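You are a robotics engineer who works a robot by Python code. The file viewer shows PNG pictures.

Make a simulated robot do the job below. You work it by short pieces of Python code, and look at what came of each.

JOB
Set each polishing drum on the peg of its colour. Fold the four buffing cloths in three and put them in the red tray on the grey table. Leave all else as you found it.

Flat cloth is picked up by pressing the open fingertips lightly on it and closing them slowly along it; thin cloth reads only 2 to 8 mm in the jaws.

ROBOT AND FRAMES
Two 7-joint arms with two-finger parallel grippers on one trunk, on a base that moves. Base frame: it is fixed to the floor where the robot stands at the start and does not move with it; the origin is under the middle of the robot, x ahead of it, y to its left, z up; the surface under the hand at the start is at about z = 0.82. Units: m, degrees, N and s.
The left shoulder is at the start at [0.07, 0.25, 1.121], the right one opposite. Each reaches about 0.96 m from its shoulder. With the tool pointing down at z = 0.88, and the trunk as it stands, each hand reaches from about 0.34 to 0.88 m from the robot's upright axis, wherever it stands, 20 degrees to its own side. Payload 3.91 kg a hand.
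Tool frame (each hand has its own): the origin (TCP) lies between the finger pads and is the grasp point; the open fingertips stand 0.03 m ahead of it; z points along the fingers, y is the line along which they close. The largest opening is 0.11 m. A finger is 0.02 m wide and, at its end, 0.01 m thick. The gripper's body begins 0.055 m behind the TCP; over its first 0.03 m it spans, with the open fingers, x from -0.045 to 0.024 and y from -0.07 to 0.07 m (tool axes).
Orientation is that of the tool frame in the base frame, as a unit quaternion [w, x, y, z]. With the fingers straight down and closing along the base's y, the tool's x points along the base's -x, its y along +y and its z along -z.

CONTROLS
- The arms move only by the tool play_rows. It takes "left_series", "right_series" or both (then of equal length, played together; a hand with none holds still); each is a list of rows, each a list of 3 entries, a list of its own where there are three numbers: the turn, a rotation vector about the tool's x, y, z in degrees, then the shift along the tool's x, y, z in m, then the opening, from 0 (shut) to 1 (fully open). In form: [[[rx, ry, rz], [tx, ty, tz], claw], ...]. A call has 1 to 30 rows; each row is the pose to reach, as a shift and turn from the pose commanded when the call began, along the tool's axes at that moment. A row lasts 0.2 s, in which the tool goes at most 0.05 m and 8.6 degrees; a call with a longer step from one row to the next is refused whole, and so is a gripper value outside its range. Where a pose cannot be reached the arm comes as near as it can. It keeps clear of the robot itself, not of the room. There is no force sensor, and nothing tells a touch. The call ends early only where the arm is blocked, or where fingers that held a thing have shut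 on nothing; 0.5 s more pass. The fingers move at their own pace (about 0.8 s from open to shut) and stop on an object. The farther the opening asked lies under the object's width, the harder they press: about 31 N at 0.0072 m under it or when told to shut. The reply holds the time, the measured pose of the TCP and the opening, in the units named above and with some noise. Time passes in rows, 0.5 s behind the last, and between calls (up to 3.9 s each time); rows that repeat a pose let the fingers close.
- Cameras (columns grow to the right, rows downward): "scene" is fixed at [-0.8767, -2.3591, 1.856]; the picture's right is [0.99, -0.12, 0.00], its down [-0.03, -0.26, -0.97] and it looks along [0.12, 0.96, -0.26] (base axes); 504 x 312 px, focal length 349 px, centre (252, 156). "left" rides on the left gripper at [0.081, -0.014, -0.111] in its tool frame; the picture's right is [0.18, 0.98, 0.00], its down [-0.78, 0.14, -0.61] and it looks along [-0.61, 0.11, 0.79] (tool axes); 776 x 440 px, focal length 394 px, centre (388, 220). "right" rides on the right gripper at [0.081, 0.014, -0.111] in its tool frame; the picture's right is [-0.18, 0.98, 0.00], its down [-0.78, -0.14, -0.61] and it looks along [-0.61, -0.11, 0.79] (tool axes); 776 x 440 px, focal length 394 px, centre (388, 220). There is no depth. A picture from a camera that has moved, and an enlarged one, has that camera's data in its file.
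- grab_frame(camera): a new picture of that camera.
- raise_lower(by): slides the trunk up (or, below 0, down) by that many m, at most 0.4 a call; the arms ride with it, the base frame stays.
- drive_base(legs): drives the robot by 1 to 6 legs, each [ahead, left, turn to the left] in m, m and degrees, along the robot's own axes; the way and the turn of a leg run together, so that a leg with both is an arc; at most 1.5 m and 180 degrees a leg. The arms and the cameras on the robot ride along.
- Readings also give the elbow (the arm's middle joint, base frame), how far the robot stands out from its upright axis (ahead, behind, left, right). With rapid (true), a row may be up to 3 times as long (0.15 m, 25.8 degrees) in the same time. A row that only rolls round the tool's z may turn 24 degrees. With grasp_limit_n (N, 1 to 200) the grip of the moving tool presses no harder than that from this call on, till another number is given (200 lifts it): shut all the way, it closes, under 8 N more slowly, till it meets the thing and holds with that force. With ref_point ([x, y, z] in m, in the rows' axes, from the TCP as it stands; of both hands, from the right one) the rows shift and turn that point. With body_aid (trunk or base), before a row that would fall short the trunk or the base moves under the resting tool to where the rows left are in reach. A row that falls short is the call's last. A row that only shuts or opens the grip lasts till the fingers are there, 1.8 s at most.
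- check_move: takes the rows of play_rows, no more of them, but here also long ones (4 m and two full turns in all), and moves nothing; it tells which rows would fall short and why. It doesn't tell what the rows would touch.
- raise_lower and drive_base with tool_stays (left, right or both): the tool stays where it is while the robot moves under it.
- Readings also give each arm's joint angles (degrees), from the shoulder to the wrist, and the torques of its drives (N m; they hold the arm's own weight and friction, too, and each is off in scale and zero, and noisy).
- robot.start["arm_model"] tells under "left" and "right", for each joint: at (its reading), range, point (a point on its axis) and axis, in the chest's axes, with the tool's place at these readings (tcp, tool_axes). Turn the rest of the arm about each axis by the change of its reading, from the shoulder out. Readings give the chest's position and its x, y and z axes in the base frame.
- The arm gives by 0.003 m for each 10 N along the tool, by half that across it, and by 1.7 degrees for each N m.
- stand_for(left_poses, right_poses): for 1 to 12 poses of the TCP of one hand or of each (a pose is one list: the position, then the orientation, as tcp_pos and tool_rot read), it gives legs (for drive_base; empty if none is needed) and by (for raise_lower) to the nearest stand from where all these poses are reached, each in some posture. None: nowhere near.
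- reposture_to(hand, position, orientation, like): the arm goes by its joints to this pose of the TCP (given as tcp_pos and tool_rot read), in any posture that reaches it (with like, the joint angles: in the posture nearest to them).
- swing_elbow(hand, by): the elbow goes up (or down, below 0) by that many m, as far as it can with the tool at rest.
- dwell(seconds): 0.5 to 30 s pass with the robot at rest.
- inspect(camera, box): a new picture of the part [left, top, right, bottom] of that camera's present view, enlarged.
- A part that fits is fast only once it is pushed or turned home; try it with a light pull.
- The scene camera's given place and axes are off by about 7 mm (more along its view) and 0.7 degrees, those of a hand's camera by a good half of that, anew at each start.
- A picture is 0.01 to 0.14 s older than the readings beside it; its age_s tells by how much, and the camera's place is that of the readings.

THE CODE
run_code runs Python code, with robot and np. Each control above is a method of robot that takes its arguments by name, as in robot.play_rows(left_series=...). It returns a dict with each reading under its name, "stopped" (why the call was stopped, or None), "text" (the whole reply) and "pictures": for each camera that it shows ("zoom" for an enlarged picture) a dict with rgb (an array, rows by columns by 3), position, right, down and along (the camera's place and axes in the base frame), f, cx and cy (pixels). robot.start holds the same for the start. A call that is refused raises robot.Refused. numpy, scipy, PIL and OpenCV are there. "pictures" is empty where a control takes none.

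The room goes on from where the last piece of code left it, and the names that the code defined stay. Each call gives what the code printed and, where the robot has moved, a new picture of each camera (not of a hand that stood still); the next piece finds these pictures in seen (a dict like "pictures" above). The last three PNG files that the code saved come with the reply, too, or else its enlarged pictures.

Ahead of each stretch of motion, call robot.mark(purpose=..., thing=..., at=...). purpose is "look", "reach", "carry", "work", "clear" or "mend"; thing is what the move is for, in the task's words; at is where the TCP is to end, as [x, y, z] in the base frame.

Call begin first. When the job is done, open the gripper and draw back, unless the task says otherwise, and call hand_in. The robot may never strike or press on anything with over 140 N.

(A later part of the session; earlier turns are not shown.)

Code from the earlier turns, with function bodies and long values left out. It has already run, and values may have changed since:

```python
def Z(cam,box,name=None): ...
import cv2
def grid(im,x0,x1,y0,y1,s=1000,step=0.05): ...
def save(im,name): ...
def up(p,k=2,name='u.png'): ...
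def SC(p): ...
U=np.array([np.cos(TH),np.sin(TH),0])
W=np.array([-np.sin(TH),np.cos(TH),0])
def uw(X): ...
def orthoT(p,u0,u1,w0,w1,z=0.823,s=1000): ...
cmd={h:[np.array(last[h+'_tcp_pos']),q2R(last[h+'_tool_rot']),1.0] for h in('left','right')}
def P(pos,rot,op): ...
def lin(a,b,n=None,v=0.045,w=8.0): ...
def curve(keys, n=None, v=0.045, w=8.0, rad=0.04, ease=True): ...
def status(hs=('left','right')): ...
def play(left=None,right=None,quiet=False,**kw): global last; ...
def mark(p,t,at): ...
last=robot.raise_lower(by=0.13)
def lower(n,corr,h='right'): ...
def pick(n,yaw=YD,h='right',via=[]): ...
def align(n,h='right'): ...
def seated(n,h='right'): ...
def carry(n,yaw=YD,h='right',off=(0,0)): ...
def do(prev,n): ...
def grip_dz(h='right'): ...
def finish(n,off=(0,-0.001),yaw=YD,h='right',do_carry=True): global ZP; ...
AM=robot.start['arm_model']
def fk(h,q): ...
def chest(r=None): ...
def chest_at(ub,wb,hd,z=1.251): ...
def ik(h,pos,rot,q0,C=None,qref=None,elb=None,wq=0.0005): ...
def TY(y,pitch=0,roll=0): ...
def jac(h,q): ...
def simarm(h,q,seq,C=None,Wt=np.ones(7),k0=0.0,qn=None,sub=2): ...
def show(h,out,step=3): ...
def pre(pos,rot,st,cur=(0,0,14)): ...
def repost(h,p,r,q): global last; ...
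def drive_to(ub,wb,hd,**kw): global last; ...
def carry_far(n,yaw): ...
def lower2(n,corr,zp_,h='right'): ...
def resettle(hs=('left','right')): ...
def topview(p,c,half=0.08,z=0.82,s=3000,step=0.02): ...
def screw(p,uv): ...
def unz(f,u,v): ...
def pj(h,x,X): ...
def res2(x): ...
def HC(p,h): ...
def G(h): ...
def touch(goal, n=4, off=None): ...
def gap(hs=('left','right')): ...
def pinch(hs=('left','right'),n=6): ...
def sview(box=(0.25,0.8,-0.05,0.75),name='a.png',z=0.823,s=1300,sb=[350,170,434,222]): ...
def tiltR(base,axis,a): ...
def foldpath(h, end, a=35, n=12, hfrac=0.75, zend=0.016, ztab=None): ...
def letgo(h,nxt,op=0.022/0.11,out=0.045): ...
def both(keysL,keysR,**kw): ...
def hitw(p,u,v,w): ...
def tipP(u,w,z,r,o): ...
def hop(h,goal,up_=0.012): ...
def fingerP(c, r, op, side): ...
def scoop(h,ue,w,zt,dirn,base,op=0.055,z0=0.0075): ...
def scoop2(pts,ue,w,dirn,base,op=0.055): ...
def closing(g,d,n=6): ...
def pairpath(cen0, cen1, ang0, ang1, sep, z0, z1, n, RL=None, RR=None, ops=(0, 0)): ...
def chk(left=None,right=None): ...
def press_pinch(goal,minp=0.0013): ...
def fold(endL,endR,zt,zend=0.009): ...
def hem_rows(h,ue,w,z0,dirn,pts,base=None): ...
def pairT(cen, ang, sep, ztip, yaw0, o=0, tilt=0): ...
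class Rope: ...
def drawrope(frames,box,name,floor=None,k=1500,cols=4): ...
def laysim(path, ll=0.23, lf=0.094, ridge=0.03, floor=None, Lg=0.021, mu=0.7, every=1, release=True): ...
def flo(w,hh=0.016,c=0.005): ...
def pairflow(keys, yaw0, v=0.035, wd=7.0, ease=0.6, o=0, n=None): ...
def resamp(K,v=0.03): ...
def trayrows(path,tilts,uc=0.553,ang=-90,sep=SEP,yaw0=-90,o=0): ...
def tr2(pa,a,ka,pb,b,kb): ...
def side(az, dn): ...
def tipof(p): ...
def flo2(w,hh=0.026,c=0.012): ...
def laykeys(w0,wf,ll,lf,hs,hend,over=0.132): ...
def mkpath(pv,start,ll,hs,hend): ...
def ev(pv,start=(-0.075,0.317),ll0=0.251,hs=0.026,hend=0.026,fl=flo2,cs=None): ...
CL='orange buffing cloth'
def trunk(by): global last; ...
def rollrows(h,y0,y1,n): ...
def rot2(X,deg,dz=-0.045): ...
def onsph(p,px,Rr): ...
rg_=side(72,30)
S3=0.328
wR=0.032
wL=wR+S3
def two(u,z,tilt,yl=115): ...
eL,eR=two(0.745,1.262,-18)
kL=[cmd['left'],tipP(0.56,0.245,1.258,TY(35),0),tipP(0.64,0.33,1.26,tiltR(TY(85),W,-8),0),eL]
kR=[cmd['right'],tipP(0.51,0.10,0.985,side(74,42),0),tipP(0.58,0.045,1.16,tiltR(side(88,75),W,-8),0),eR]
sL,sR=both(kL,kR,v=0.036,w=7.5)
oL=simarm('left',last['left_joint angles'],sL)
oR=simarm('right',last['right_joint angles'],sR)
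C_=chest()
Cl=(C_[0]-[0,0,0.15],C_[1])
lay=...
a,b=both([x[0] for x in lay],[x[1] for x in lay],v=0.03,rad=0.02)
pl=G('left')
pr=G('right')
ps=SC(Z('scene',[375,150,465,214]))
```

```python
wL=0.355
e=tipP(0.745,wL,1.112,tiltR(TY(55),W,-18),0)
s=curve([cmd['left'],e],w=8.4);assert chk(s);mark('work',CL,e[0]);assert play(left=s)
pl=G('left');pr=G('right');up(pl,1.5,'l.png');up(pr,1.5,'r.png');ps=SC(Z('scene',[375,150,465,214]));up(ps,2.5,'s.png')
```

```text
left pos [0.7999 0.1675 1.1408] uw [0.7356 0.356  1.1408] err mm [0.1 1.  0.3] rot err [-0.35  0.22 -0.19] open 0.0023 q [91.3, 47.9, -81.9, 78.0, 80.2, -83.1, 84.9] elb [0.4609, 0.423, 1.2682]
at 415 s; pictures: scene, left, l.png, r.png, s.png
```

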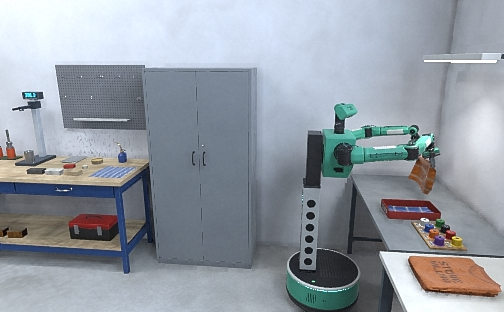

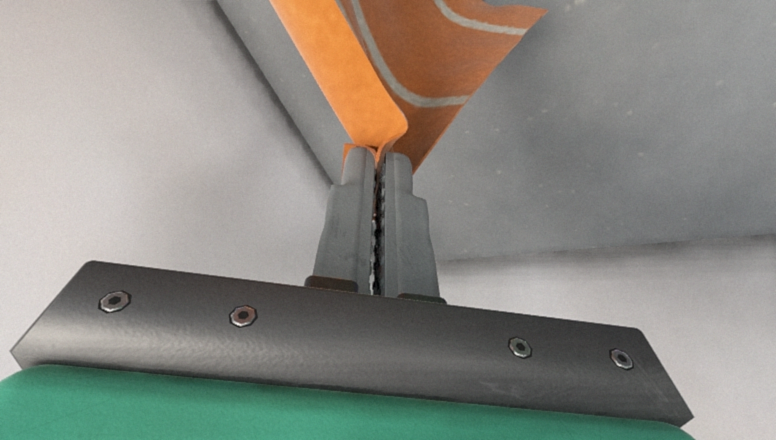

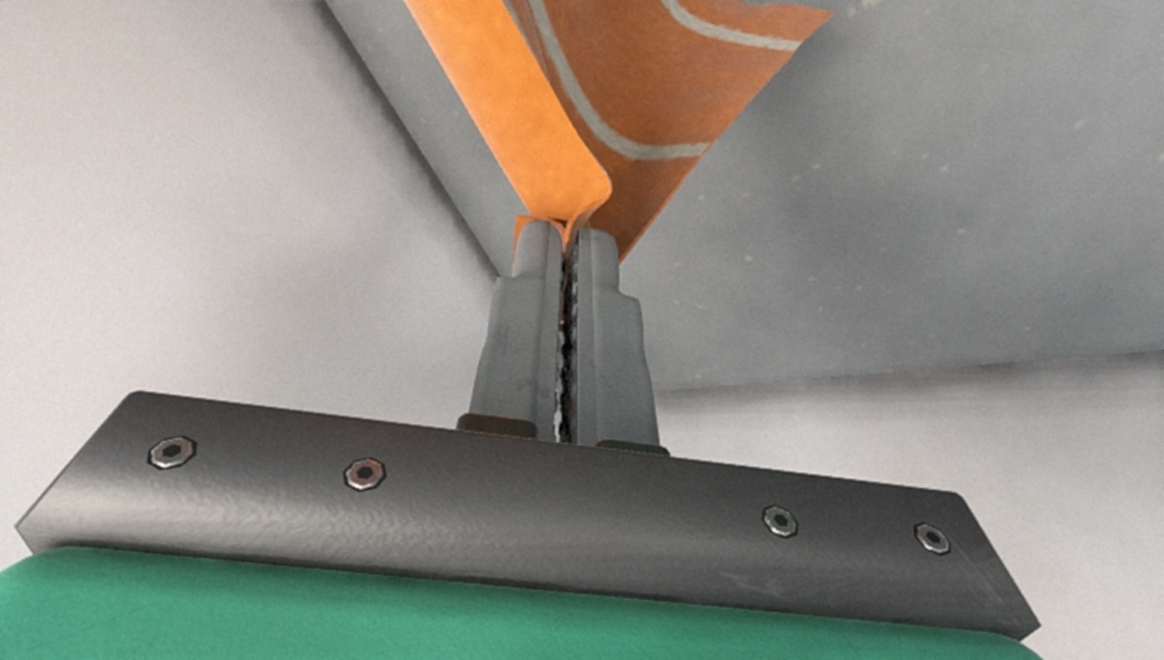

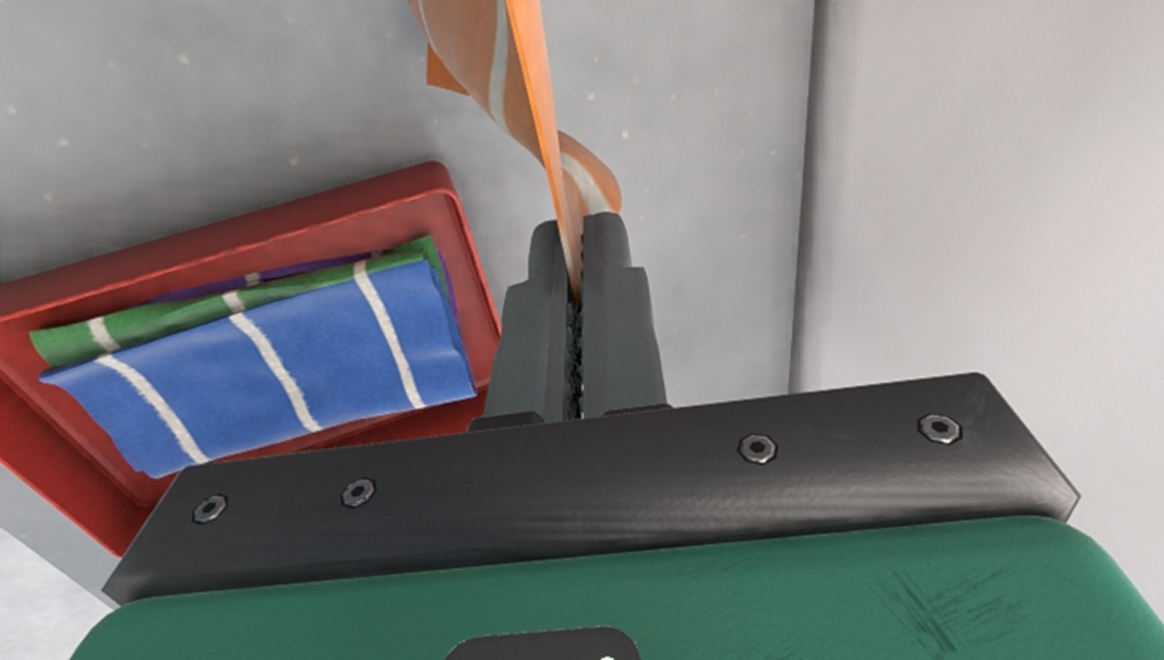

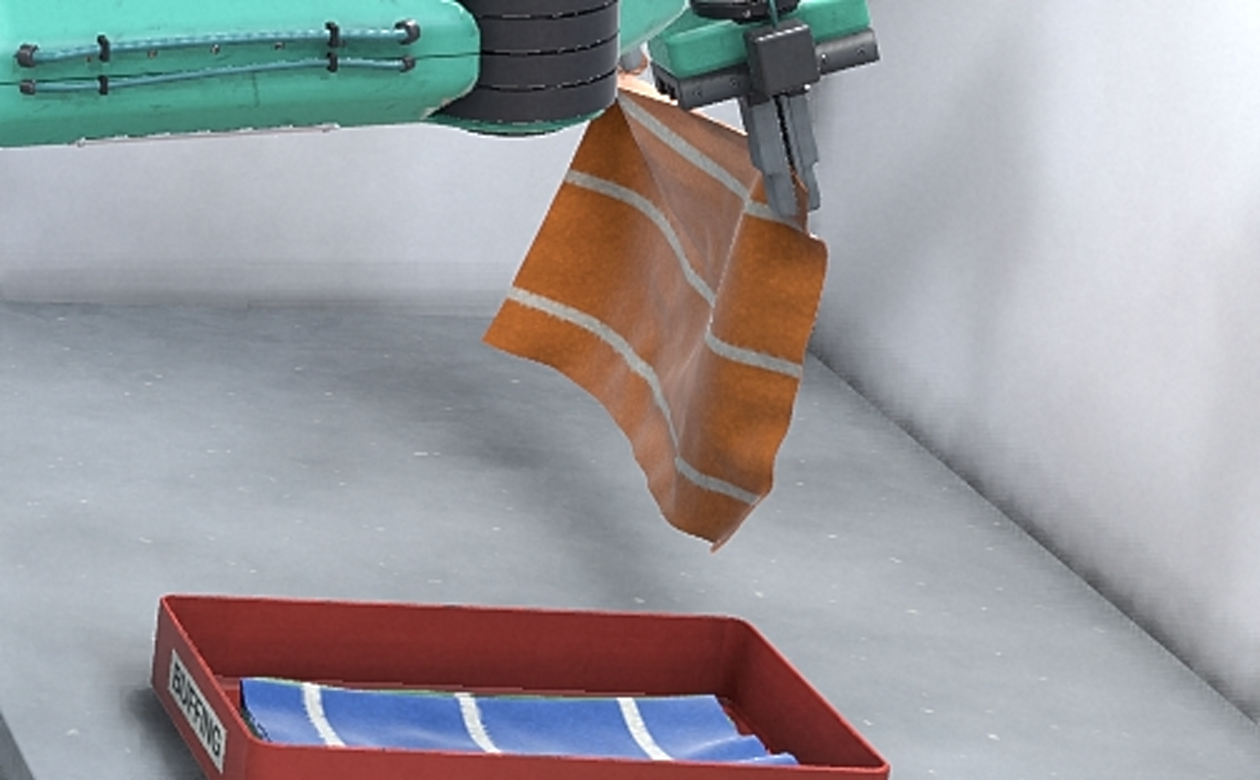

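```python
def two(u,z,tilt,yl=70,dw=0): return tipP(u,wL+dw,z,tiltR(TY(yl),W,tilt),0),tipP(u,wR+dw,z,tiltR(TY(-90),W,tilt),0)
lay=[two(0.60,1.112,-8,62,-0.003),two(0.44,1.105,0,75,-0.006),two(0.435,1.072,0,78,-0.006),two(0.485,1.05,0,80,-0.006),two(0.58,0.958,0,85,-0.006),two(0.672,0.865,0,90,-0.006),two(0.705,0.832,0,90,-0.006)]
a,b=both([cmd['left']]+[x[0] for x in lay],[cmd['right']]+[x[1] for x in lay],v=0.03,rad=0.02)
o=simarm('left',last['left_joint angles'],a);show('left',o,4);show('right',simarm('right',last['right_joint angles'],b),5);print(len(a),chk(a,b),max(uw(e)[1] for q,e,_ in o))
```

```text
l 0 [ 91  49 -82  80  80 -85  87] elb [0.34 0.53 1.27] err 0.0
  l 4 [ 92  59 -82 100  87 -93 102] elb [0.29 0.58 1.27] err 0.0
  l 8 [ 92  70 -81 118  94 -98 120] elb [0.22 0.61 1.26] err 0.0
  l 12 [ 87  70 -84 118  90 -93 128] elb [0.22 0.61 1.25] err 0.0
  l 16 [ 81  60 -88 101  84 -85 126] elb [0.28 0.58 1.22] err 0.0
  l 20 [ 75  48 -90  79  82 -78 121] elb [0.34 0.53 1.19] err 0.0
  l 23 [ 72  39 -90  62  83 -74 114] elb [0.37 0.48 1.16] err 0.0
  r 0 [  95    6  -88   65 -100   85  -30] elb [ 0.46 -0.28  1.3 ] err 0.0
  r 5 [ 95  13 -86  91 -92  94 -12] elb [ 0.46 -0.33  1.29] err 0.0
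  r 10 [ 92  15 -85 111 -86  94   6] elb [ 0.45 -0.34  1.27] err 0.0
  r 15 [ 85  14 -91  92 -95  88 -11] elb [ 0.46 -0.33  1.22] err 0.0
  r 20 [ 78   6 -94  64 -99  80 -30] elb [ 0.45 -0.28  1.17] err 0.0
  r 23 [ 74  -2 -94  43 -98  76 -43] elb [ 0.45 -0.22  1.15] err 0.0
24 True 0.6223514874531544
at 415 s; pictures: scene
```

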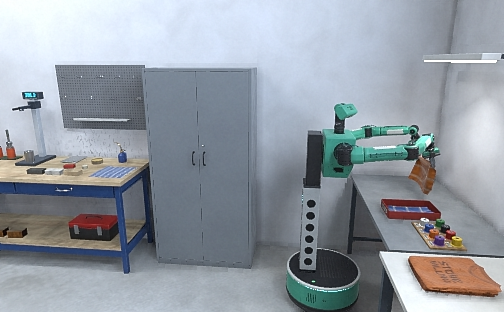

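```python
lay=[two(0.60,1.112,-4,60,-0.003),two(0.455,1.102,10,68,-0.008),two(0.45,1.07,10,72,-0.008),two(0.498,1.048,9,82,-0.008),two(0.59,0.958,4,108,-0.007),two(0.678,0.865,0,130,-0.006),two(0.708,0.832,0,136,-0.006)]
a,b=both([cmd['left']]+[x[0] for x in lay],[cmd['right']]+[x[1] for x in lay],v=0.03,rad=0.02)
o=simarm('left',last['left_joint angles'],a);show('left',o,6);m=max(uw(e)[1] for q,e,_ in o);print(len(a),m);assert m<0.612 and chk(a,b)
mark('work',CL,a[-1][0]);assert play(left=a,right=b,quiet=True);gap()
pl=G('left');pr=G('right');up(pl,1.5,'l.png');up(pr,1.5,'r.png');ps=SC(Z('scene',[365,170,445,218]));up(ps,2.5,'s.png')
```

```text
l 0 [ 91  49 -82  80  81 -85  87] elb [0.34 0.53 1.27] err 0.0
  l 6 [  92   62  -82  105   94 -101  107] elb [0.27 0.59 1.27] err 0.0
  l 12 [ 86  63 -86 107  94 -97 130] elb [0.26 0.59 1.25] err 0.0
  l 18 [ 77  50 -90  83  84 -81 154] elb [0.33 0.53 1.2 ] err 0.0
  l 22 [ 72  38 -90  61  83 -74 160] elb [0.38 0.47 1.16] err 0.0
23 0.6063021535925693
left at [0.7074 0.3501 0.8607] err mm [-0.6  1.1 -1.3] open 0.0023 tq [24.89, 4.78, 7.88, 1.27] elb [0.37 0.47 1.16]
right at [0.708  0.0259 0.8597] err mm [-0.  -0.1 -2.3] open 0.002 tq [41.61, -1.52, 4.67, 1.33] elb [ 0.44 -0.22  1.15]
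at 420 s; pictures: scene, right, left, l.png, r.png, s.png
```

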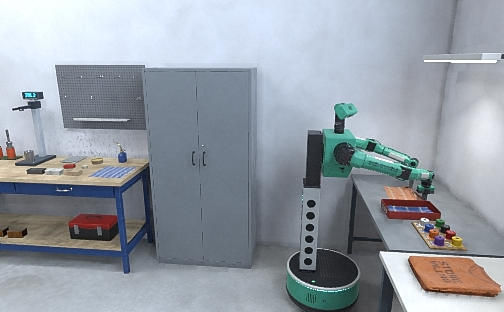

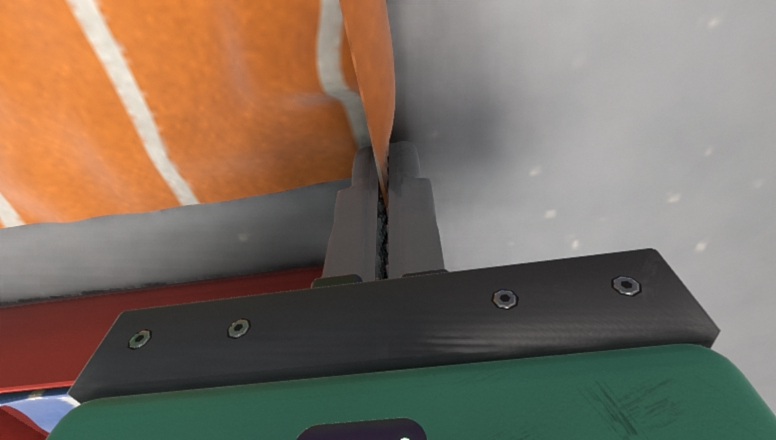

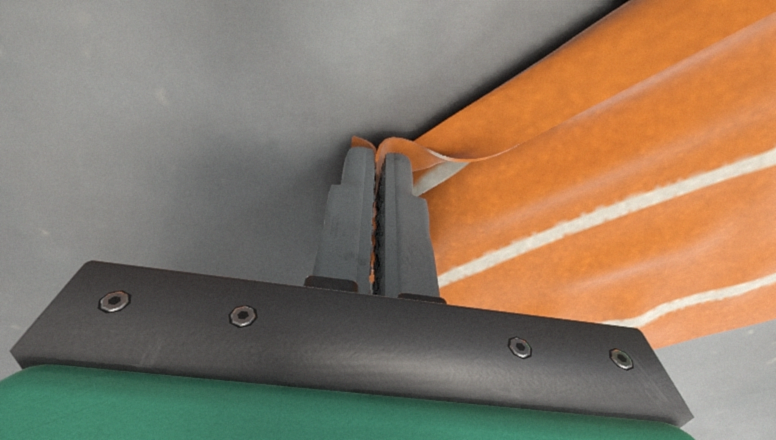

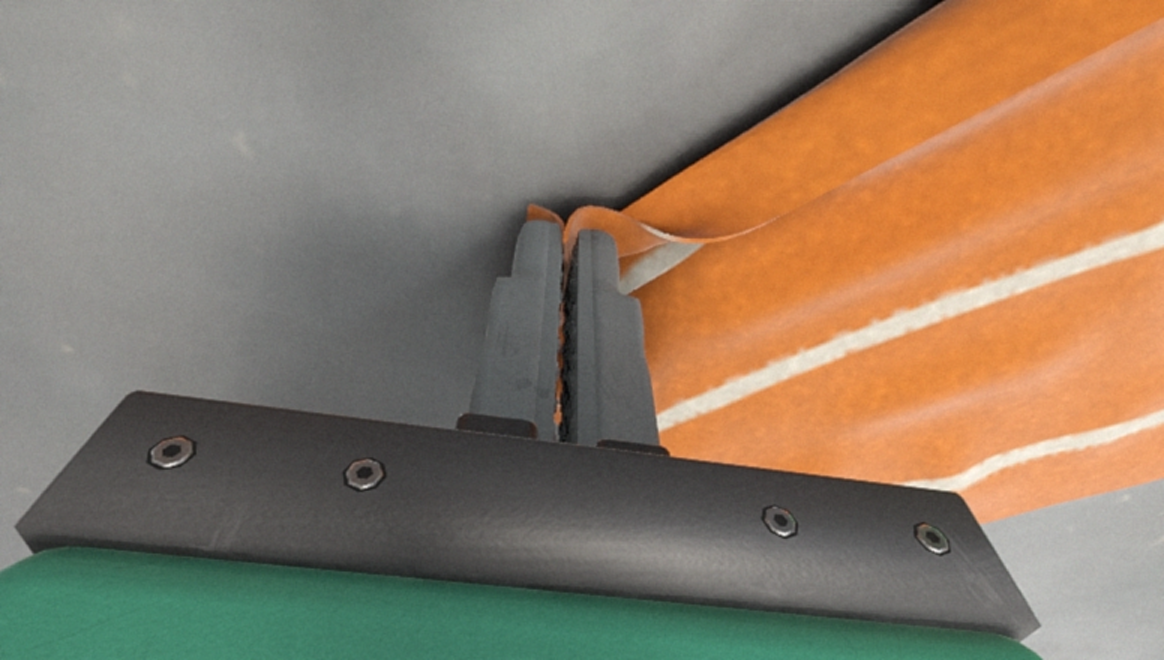

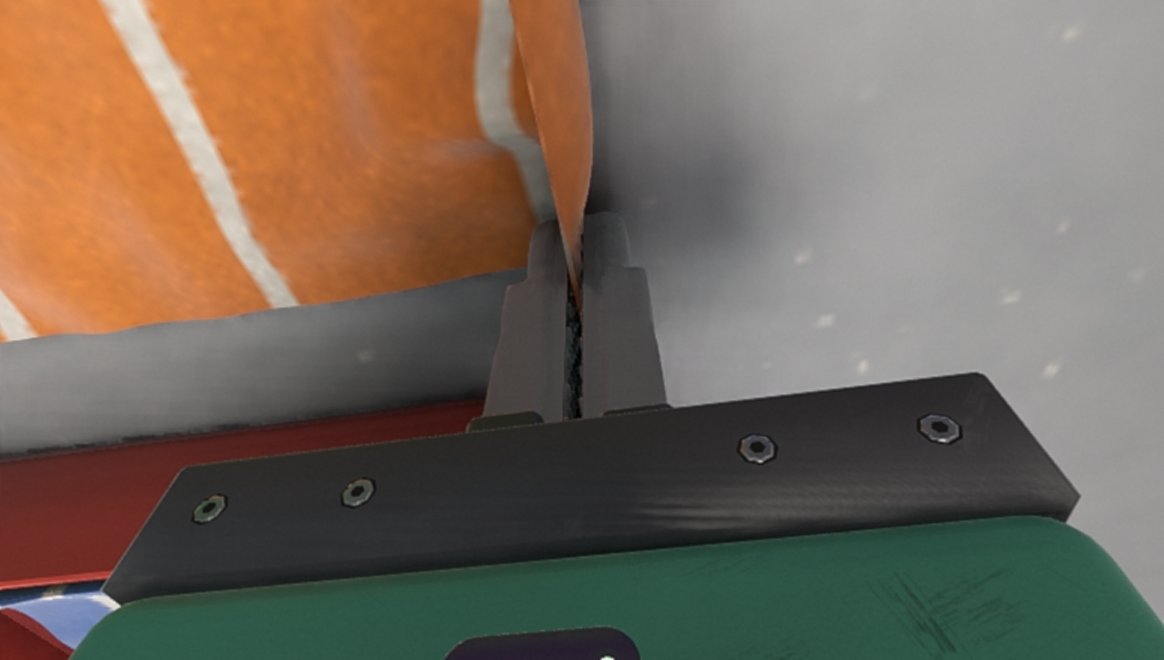

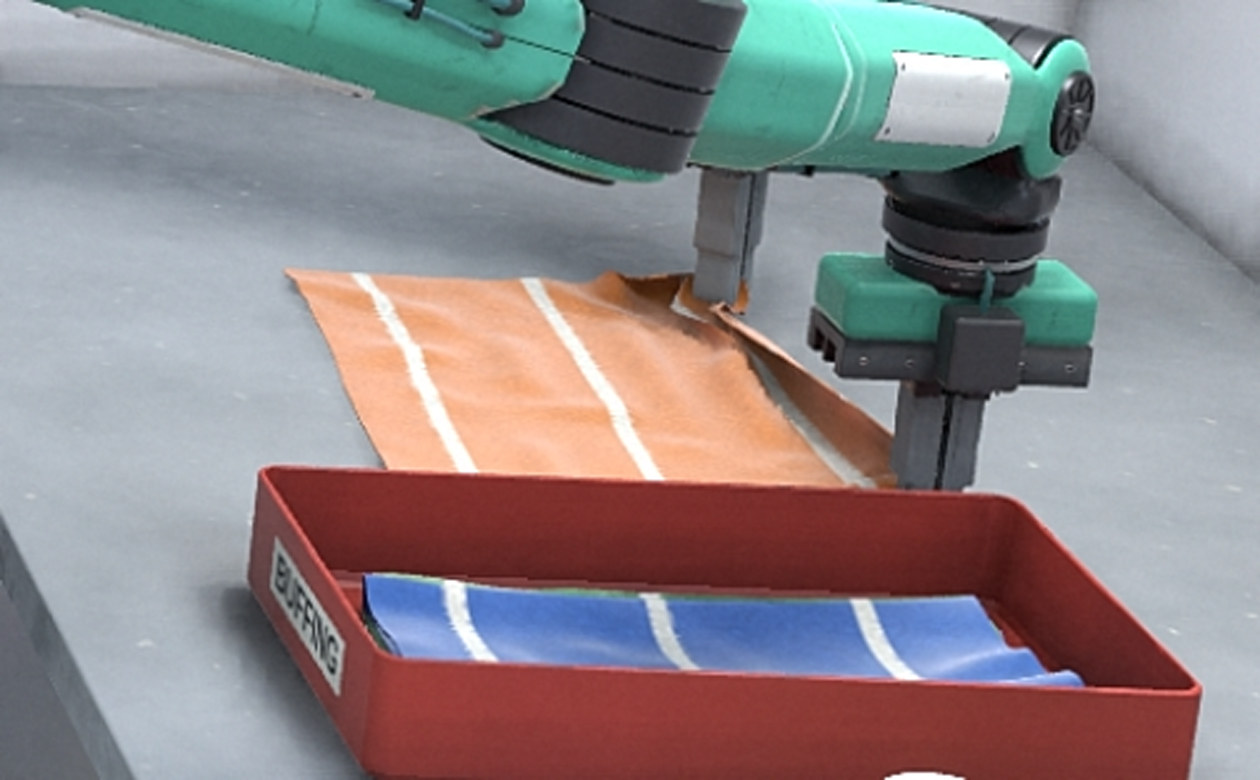

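```python
pl=G('left');pr=G('right')
up(pl,2,'l.png');up(pr,2,'r.png')
ps=SC(Z('scene',[365,170,445,218]));save(ps['rgb'],'s.png')
```

```text
at 420 s; pictures: l.png, r.png, s.png
```

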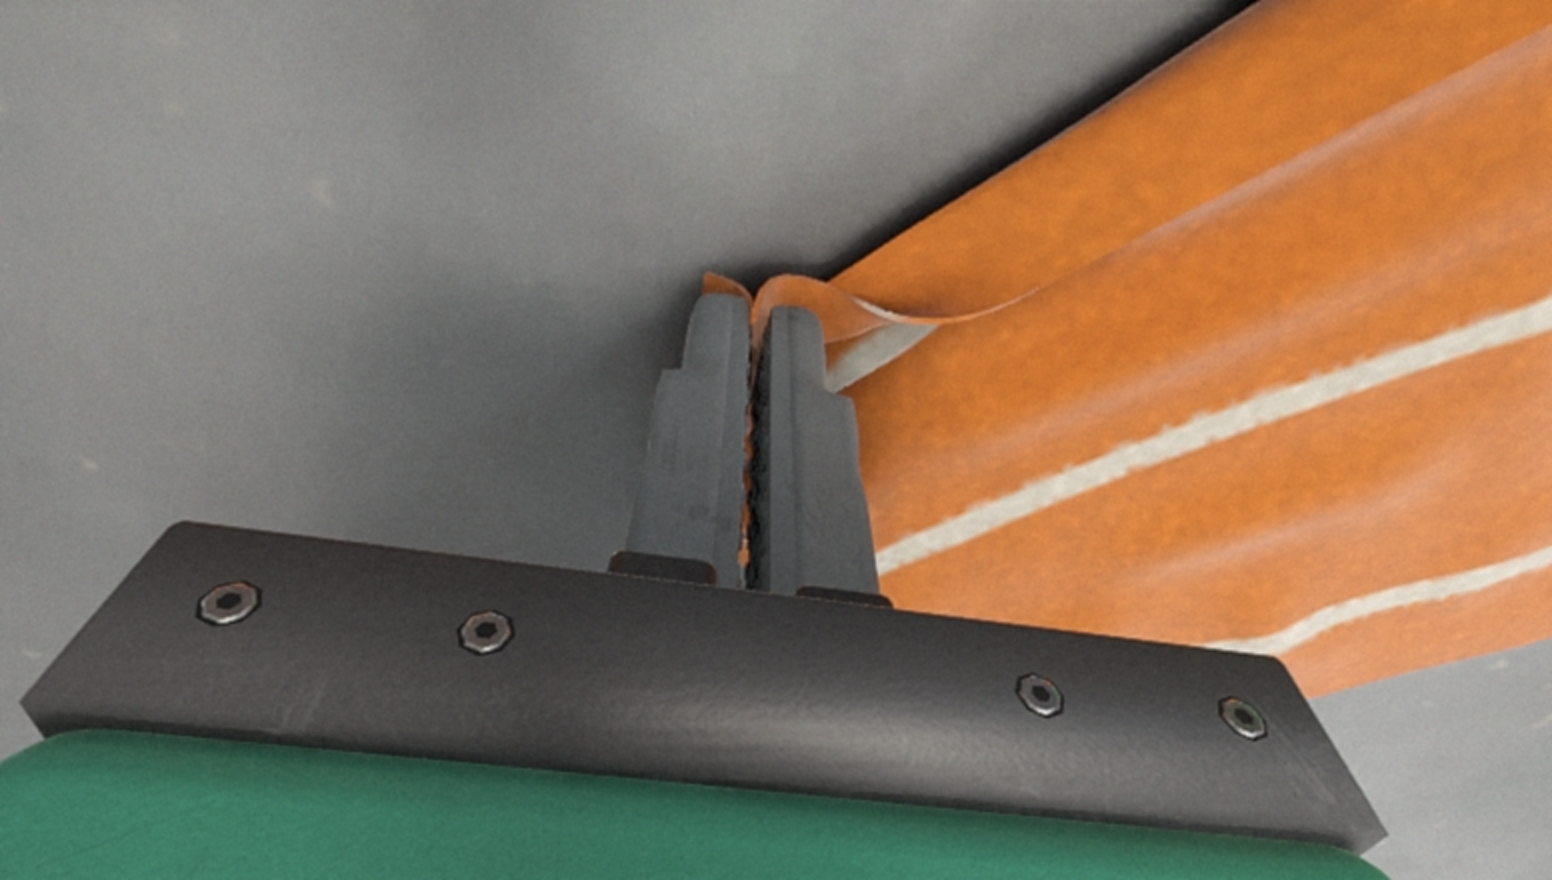

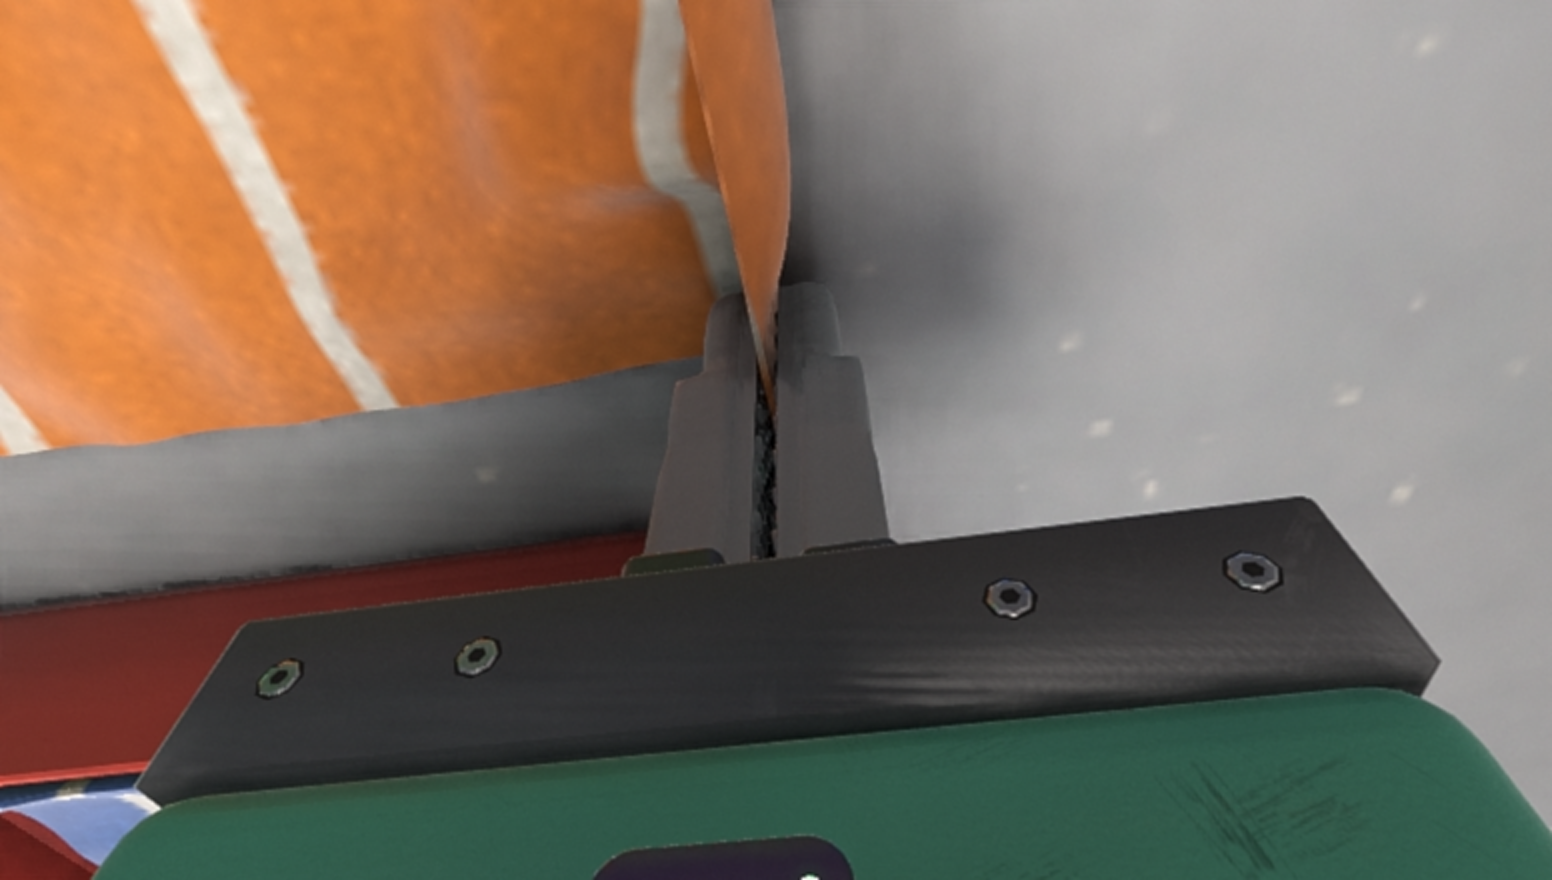

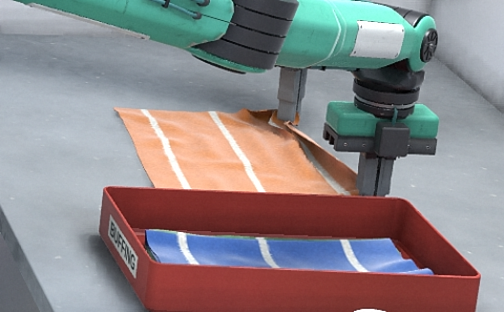

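```python
a=grid(orthoT(pl,0.42,0.85,-0.05,0.45,z=0.826,s=2000),0.42,0.85,-0.05,0.45,s=2000,step=0.02)
b=grid(orthoT(pr,0.42,0.85,-0.05,0.45,z=0.826,s=2000),0.42,0.85,-0.05,0.45,s=2000,step=0.02)
save(a,'a.png');save(b,'b.png')
ps=SC(Z('scene',[385,180,435,211]));save(cv2.resize(ps['rgb'],None,fx=2.5,fy=2.5,interpolation=cv2.INTER_CUBIC),'s.png')
status()
```

```text
left pos [0.7713 0.1679 0.8624] uw [0.7078 0.3495 0.8624] err mm [-0.1  0.5  0.4] rot err [-0.01 -0.26 -0.15] open 0.0023 q [72.3, 39.0, -90.0, 62.0, 82.6, -73.2, 160.1] elb [0.4741, 0.3708, 1.163]
right pos [ 0.6927 -0.1455  0.86  ] uw [0.7073 0.0264 0.86  ] err mm [-0.6  0.6 -2. ] rot err [-0.07  0.09  0.03] open 0.002 q [73.8, -2.7, -94.4, 42.6, -98.7, 75.6, -43.0] elb [0.377, -0.3241, 1.1479]
at 420 s; pictures: a.png, b.png, s.png
```

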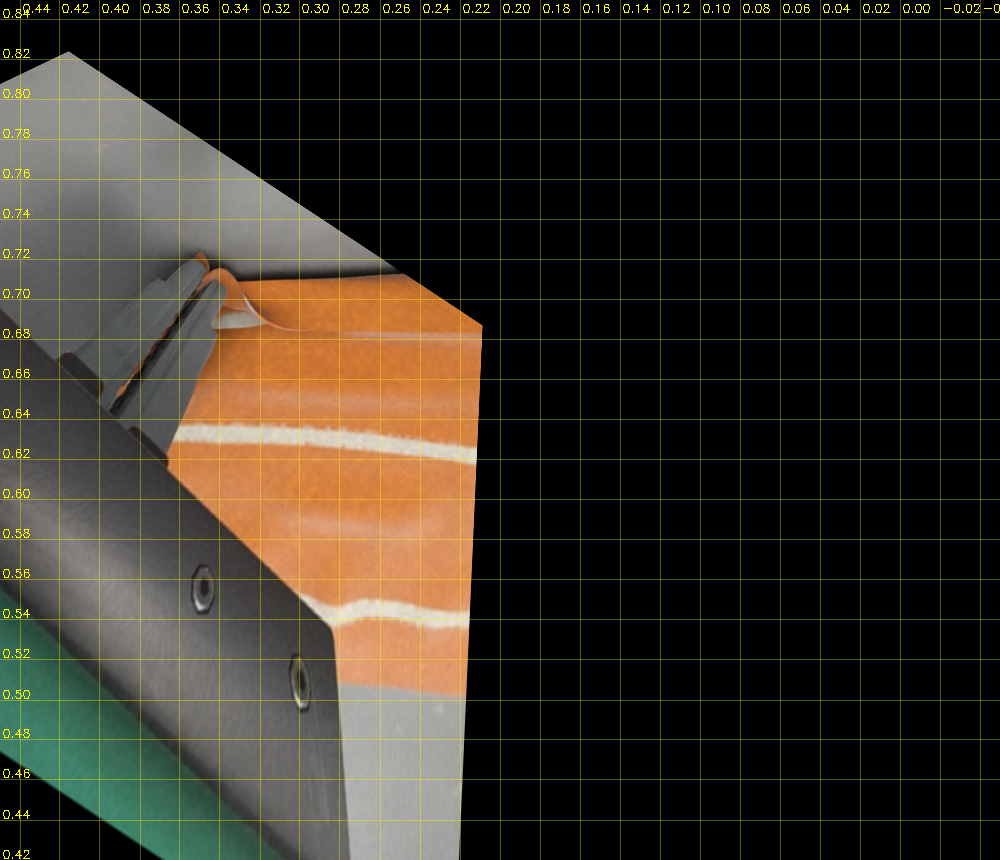

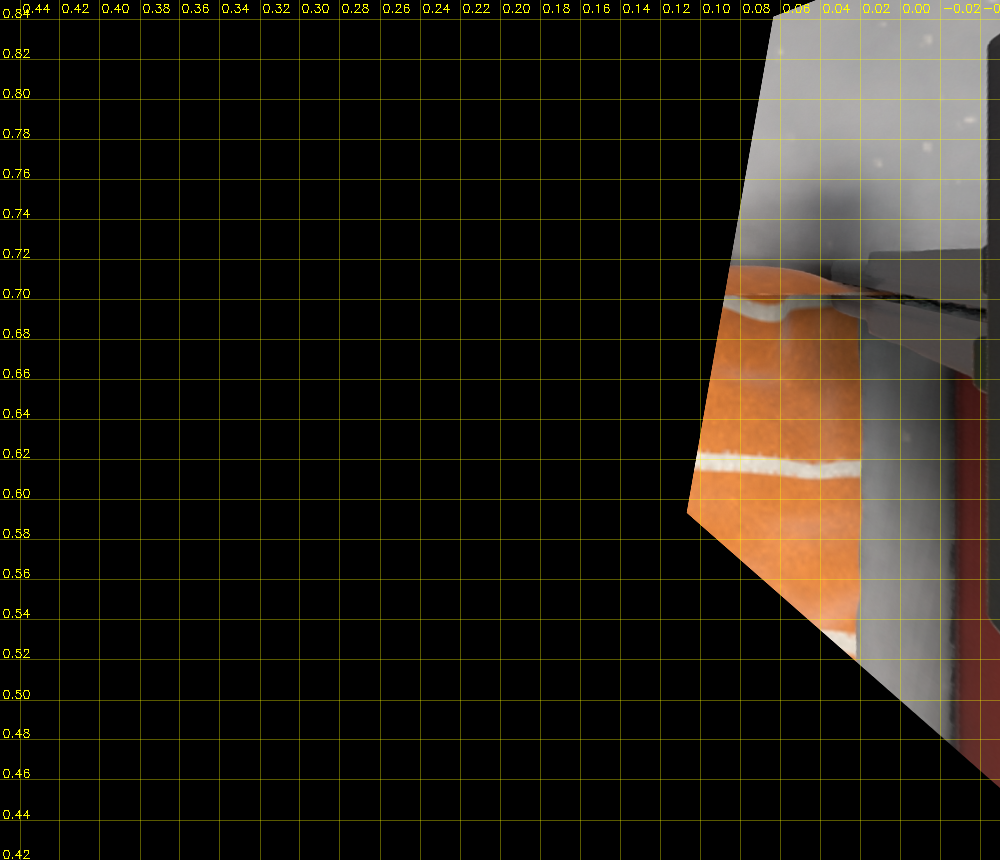

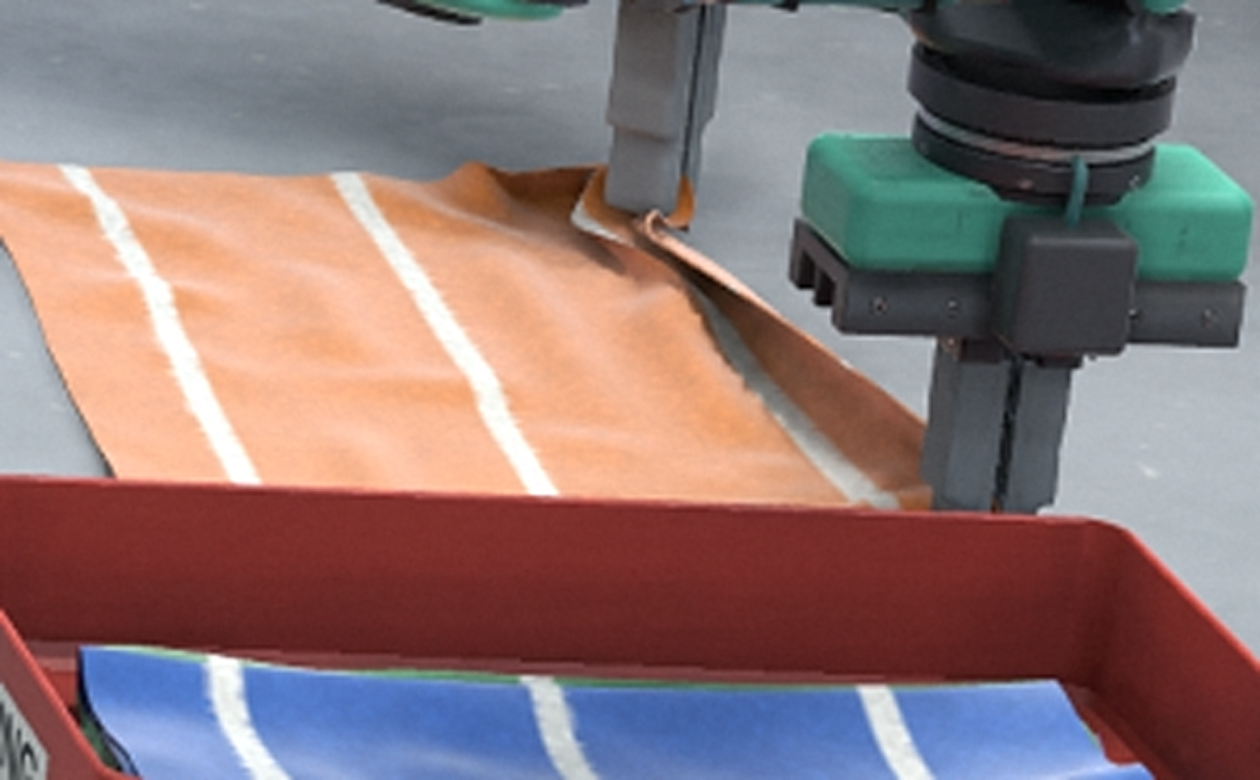

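```python
print({k:v for k,v in last.items() if k not in('pictures','text')})
def hold(u,z,tr_,tl=0,wl=0.349,wr=0.026,yl=136,tw=0): return tipP(u,wl,z,tiltR(TY(yl),W,tl),0),tipP(u,wr,z,tiltR(tiltR(TY(-90),W,tr_),U,tw),0)
for u,t,tw in[(0.745,0,0),(0.75,-5,0),(0.755,-8,0),(0.765,-10,0),(0.755,-4,10)]:
    a,b=hold(u,0.835,t,tw=tw);print(u,t,tw,chk(left=lin(cmd['left'],a,n=4),right=lin(cmd['right'],b,n=4)))
print(AM['left']['range'])
```

```text
{'stopped': None, 't': 420.4, 'left_tcp_pos': [0.7713, 0.1679, 0.8624], 'left_tool_rot': [-0.001, 0.874, -0.486, 0.002], 'left_opening': 0.0023, 'left_joint angles': [72.3, 39.0, -90.0, 62.0, 82.6, -73.2, 160.1], 'left_joint torques': [24.89, 4.78, 7.88, 1.27, -0.05, -0.28, -0.21], 'left_elbow': [0.4741, 0.3708, 1.163], 'right_tcp_pos': [0.6927, -0.1455, 0.86], 'right_tool_rot': [0.0, 0.788, 0.616, -0.001], 'right_opening': 0.002, 'right_joint angles': [73.8, -2.7, -94.4, 42.6, -98.7, 75.6, -43.0], 'right_joint torques': [41.61, -1.52, 4.67, 1.33, -0.22, -0.02, -0.09], 'right_elbow': [0.377, -0.3241, 1.1479], "left joints allow a turn about the tool's z of": [330.0, -10.0], "right joints allow a turn about the tool's z of": [220.0, -120.0], 'trunk travel left (down, up)': [-0.696, 0.244], 'robot x, y, heading': [-0.0127, -0.0085, -14.0], 'stands out': [0.81, 0.29, 0.56, 0.31], 'chest position': [-0.0044, -0.0084, 1.2607], 'chest axes': [[0.9701, -0.2428, -0.0048], [0.2428, 0.9701, -0.0015], [0.005, 0.0003, 1.0]]}
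0.745 0 0 True
0.75 -5 0 True
0.755 -8 0 True
0.765 -10 0 True
0.755 -4 10 True
[[-66.0, 170.0], [-23.0, 147.0], [-147.0, 147.0], [2.0, 144.0], [-164.0, 164.0], [-115.0, 115.0], [-172.0, 172.0]]
at 420 s; pictures: scene
```

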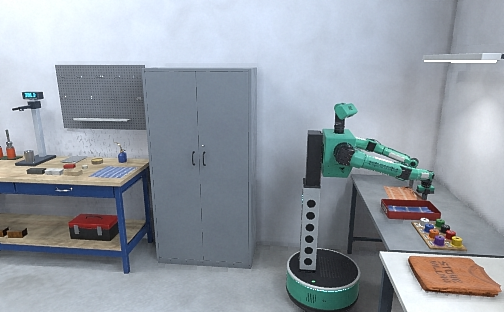

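```python
k1=hold(0.725,0.856,-2,wl=0.351,wr=0.025);k2=hold(0.750,0.842,-4,wl=0.353,wr=0.024,yl=139)
L,Rr=both([cmd['left'],k1[0],k2[0]],[cmd['right'],k1[1],k2[1]],v=0.014,rad=0.02)
print(len(L),chk(left=L,right=Rr))
mark('work',CL,k2[0][0]);play(left=L,right=Rr)
def look3(sb=[385,180,435,211]):
    global pl,pr,ps
    pl=G('left');pr=G('right');up(pl,1.5,'l.png');up(pr,1.5,'r.png')
    ps=SC(Z('scene',sb));save(cv2.resize(ps['rgb'],None,fx=2.5,fy=2.5,interpolation=cv2.INTER_CUBIC),'s.png')
look3([388,180,442,214])
```

```text
5 True
left pos [0.8127 0.1614 0.8722] uw [0.7495 0.3532 0.8722] err mm [-0.4  0.3  0.2] rot err [-0.25  0.26 -0.18] open 0.0023 q [73.3, 32.4, -87.9, 48.5, 84.1, -75.3, 155.5] elb [0.4899, 0.327, 1.1619]
right pos [ 0.7313 -0.1568  0.8696] uw [0.7475 0.0248 0.8696] err mm [-0.2  0.8 -2.3] rot err [-0.15  0.1  -0.06] open 0.002 q [74.6, -7.5, -94.0, 31.0, -99.2, 72.9, -49.5] elb [0.3819, -0.2911, 1.1551]
at 422 s; pictures: scene, right, left, l.png, r.png, s.png
```

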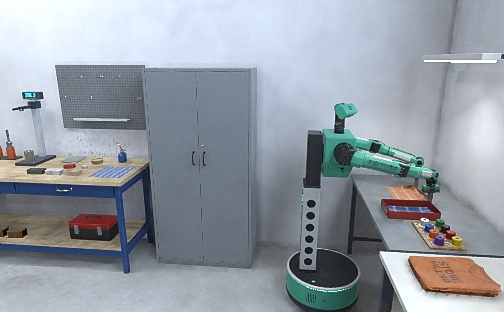

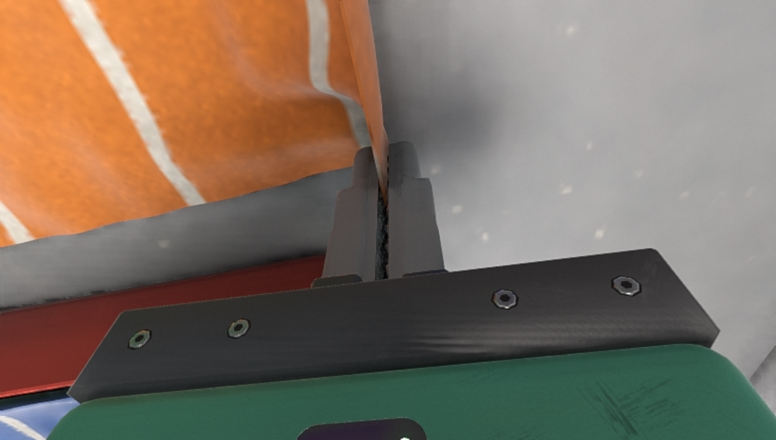

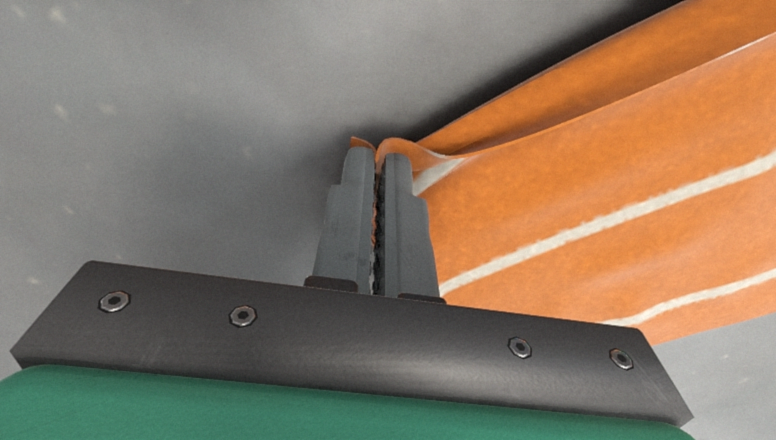

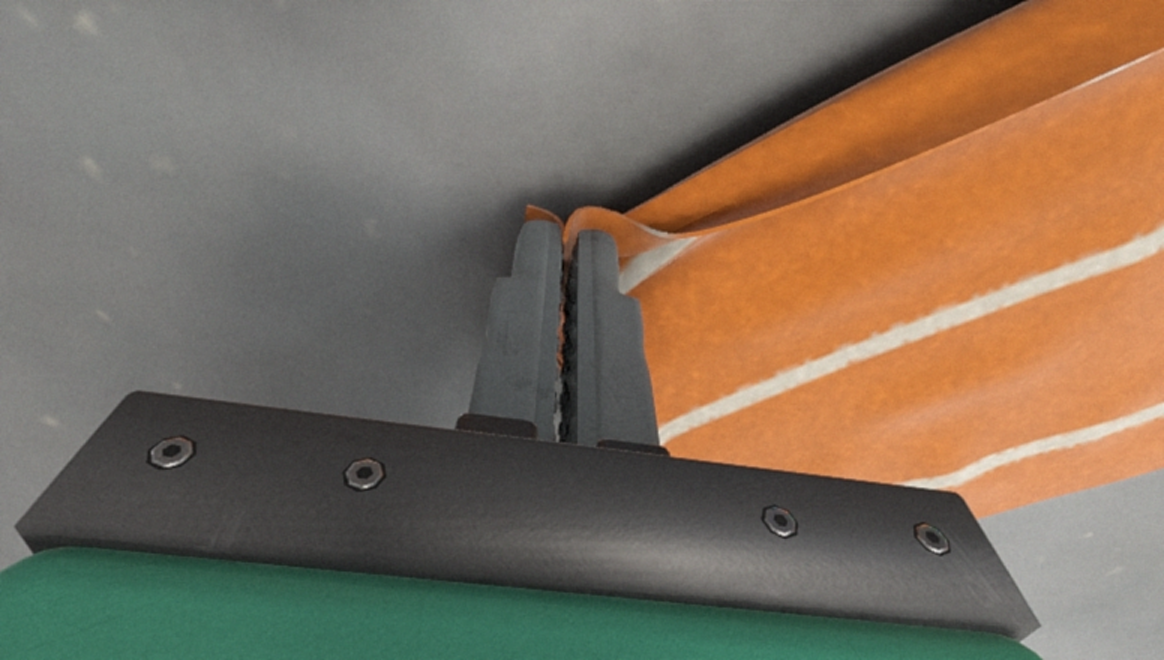

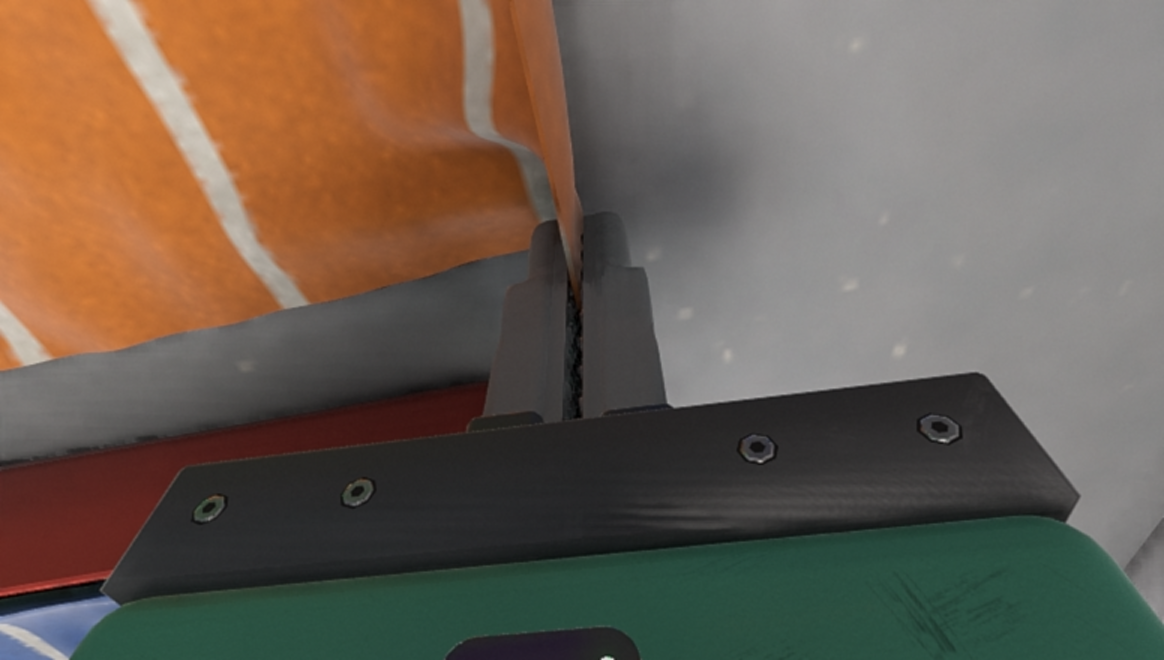

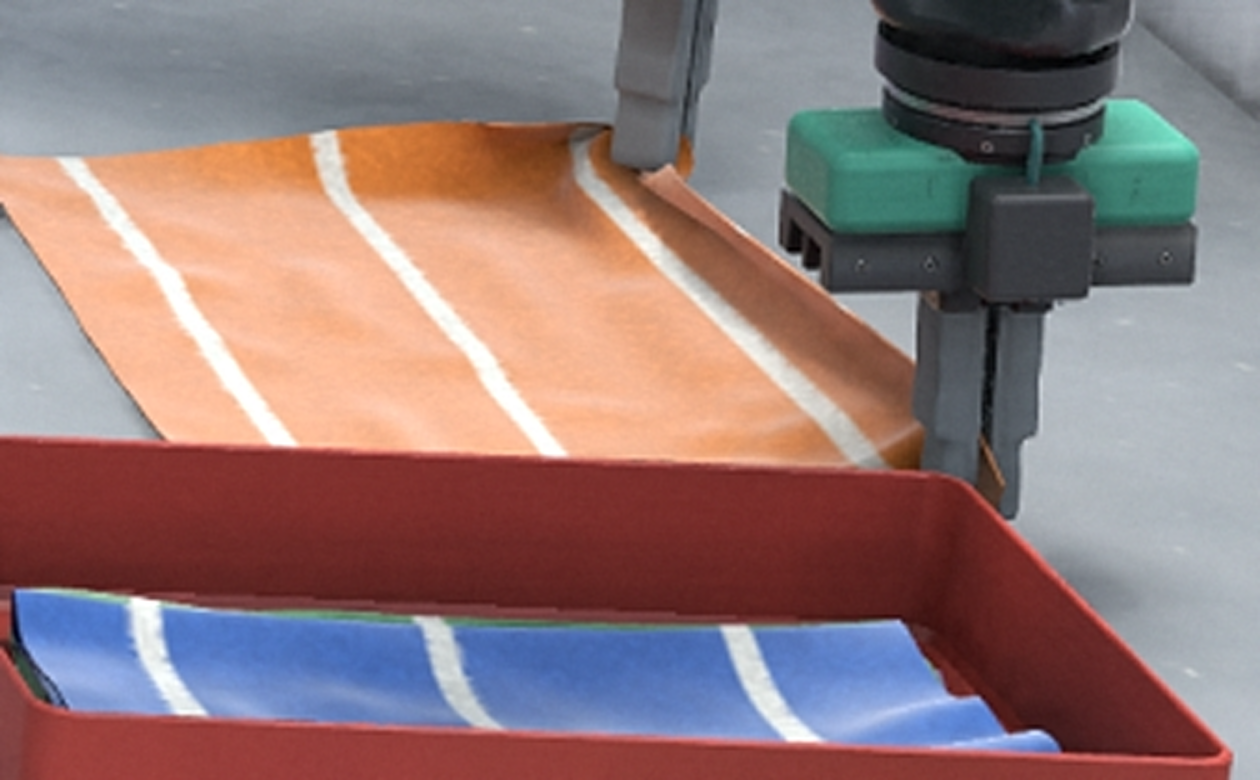

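```python
r1=TY(150)
g=tipP(0.754,0.354,0.837,r1,0)
yv=r1.apply([0,1,0]);print('tool y',uw(yv))
out=-yv  # outward (away from cloth)
o=0.034
seq=lin(cmd['left'],g,n=2)+[P(g[0]+out*o/2*t,r1,o/0.11*t) for t in(0.35,0.7,1)]
e=P(seq[-1][0]+[0,0,0.07]+U*0.005,r1,o/0.11)
seq+=curve([seq[-1],e],v=0.03)
print(chk(left=seq))
mark('clear',CL,e[0]);play(left=seq)
look3([388,180,442,214])
```

```text
tool y [-0.5       -0.8660254  0.       ]
True
left pos [0.8339 0.1732 0.9368] uw [0.7672 0.3698 0.9368] err mm [-0.   1.1 -0.2] rot err [-0.11  0.04  0.06] open 0.0344 q [78.5, 32.7, -87.3, 46.6, 85.3, -80.6, 164.1] elb [0.4971, 0.327, 1.1919]
at 424 s; pictures: scene, left, l.png, r.png, s.png
```

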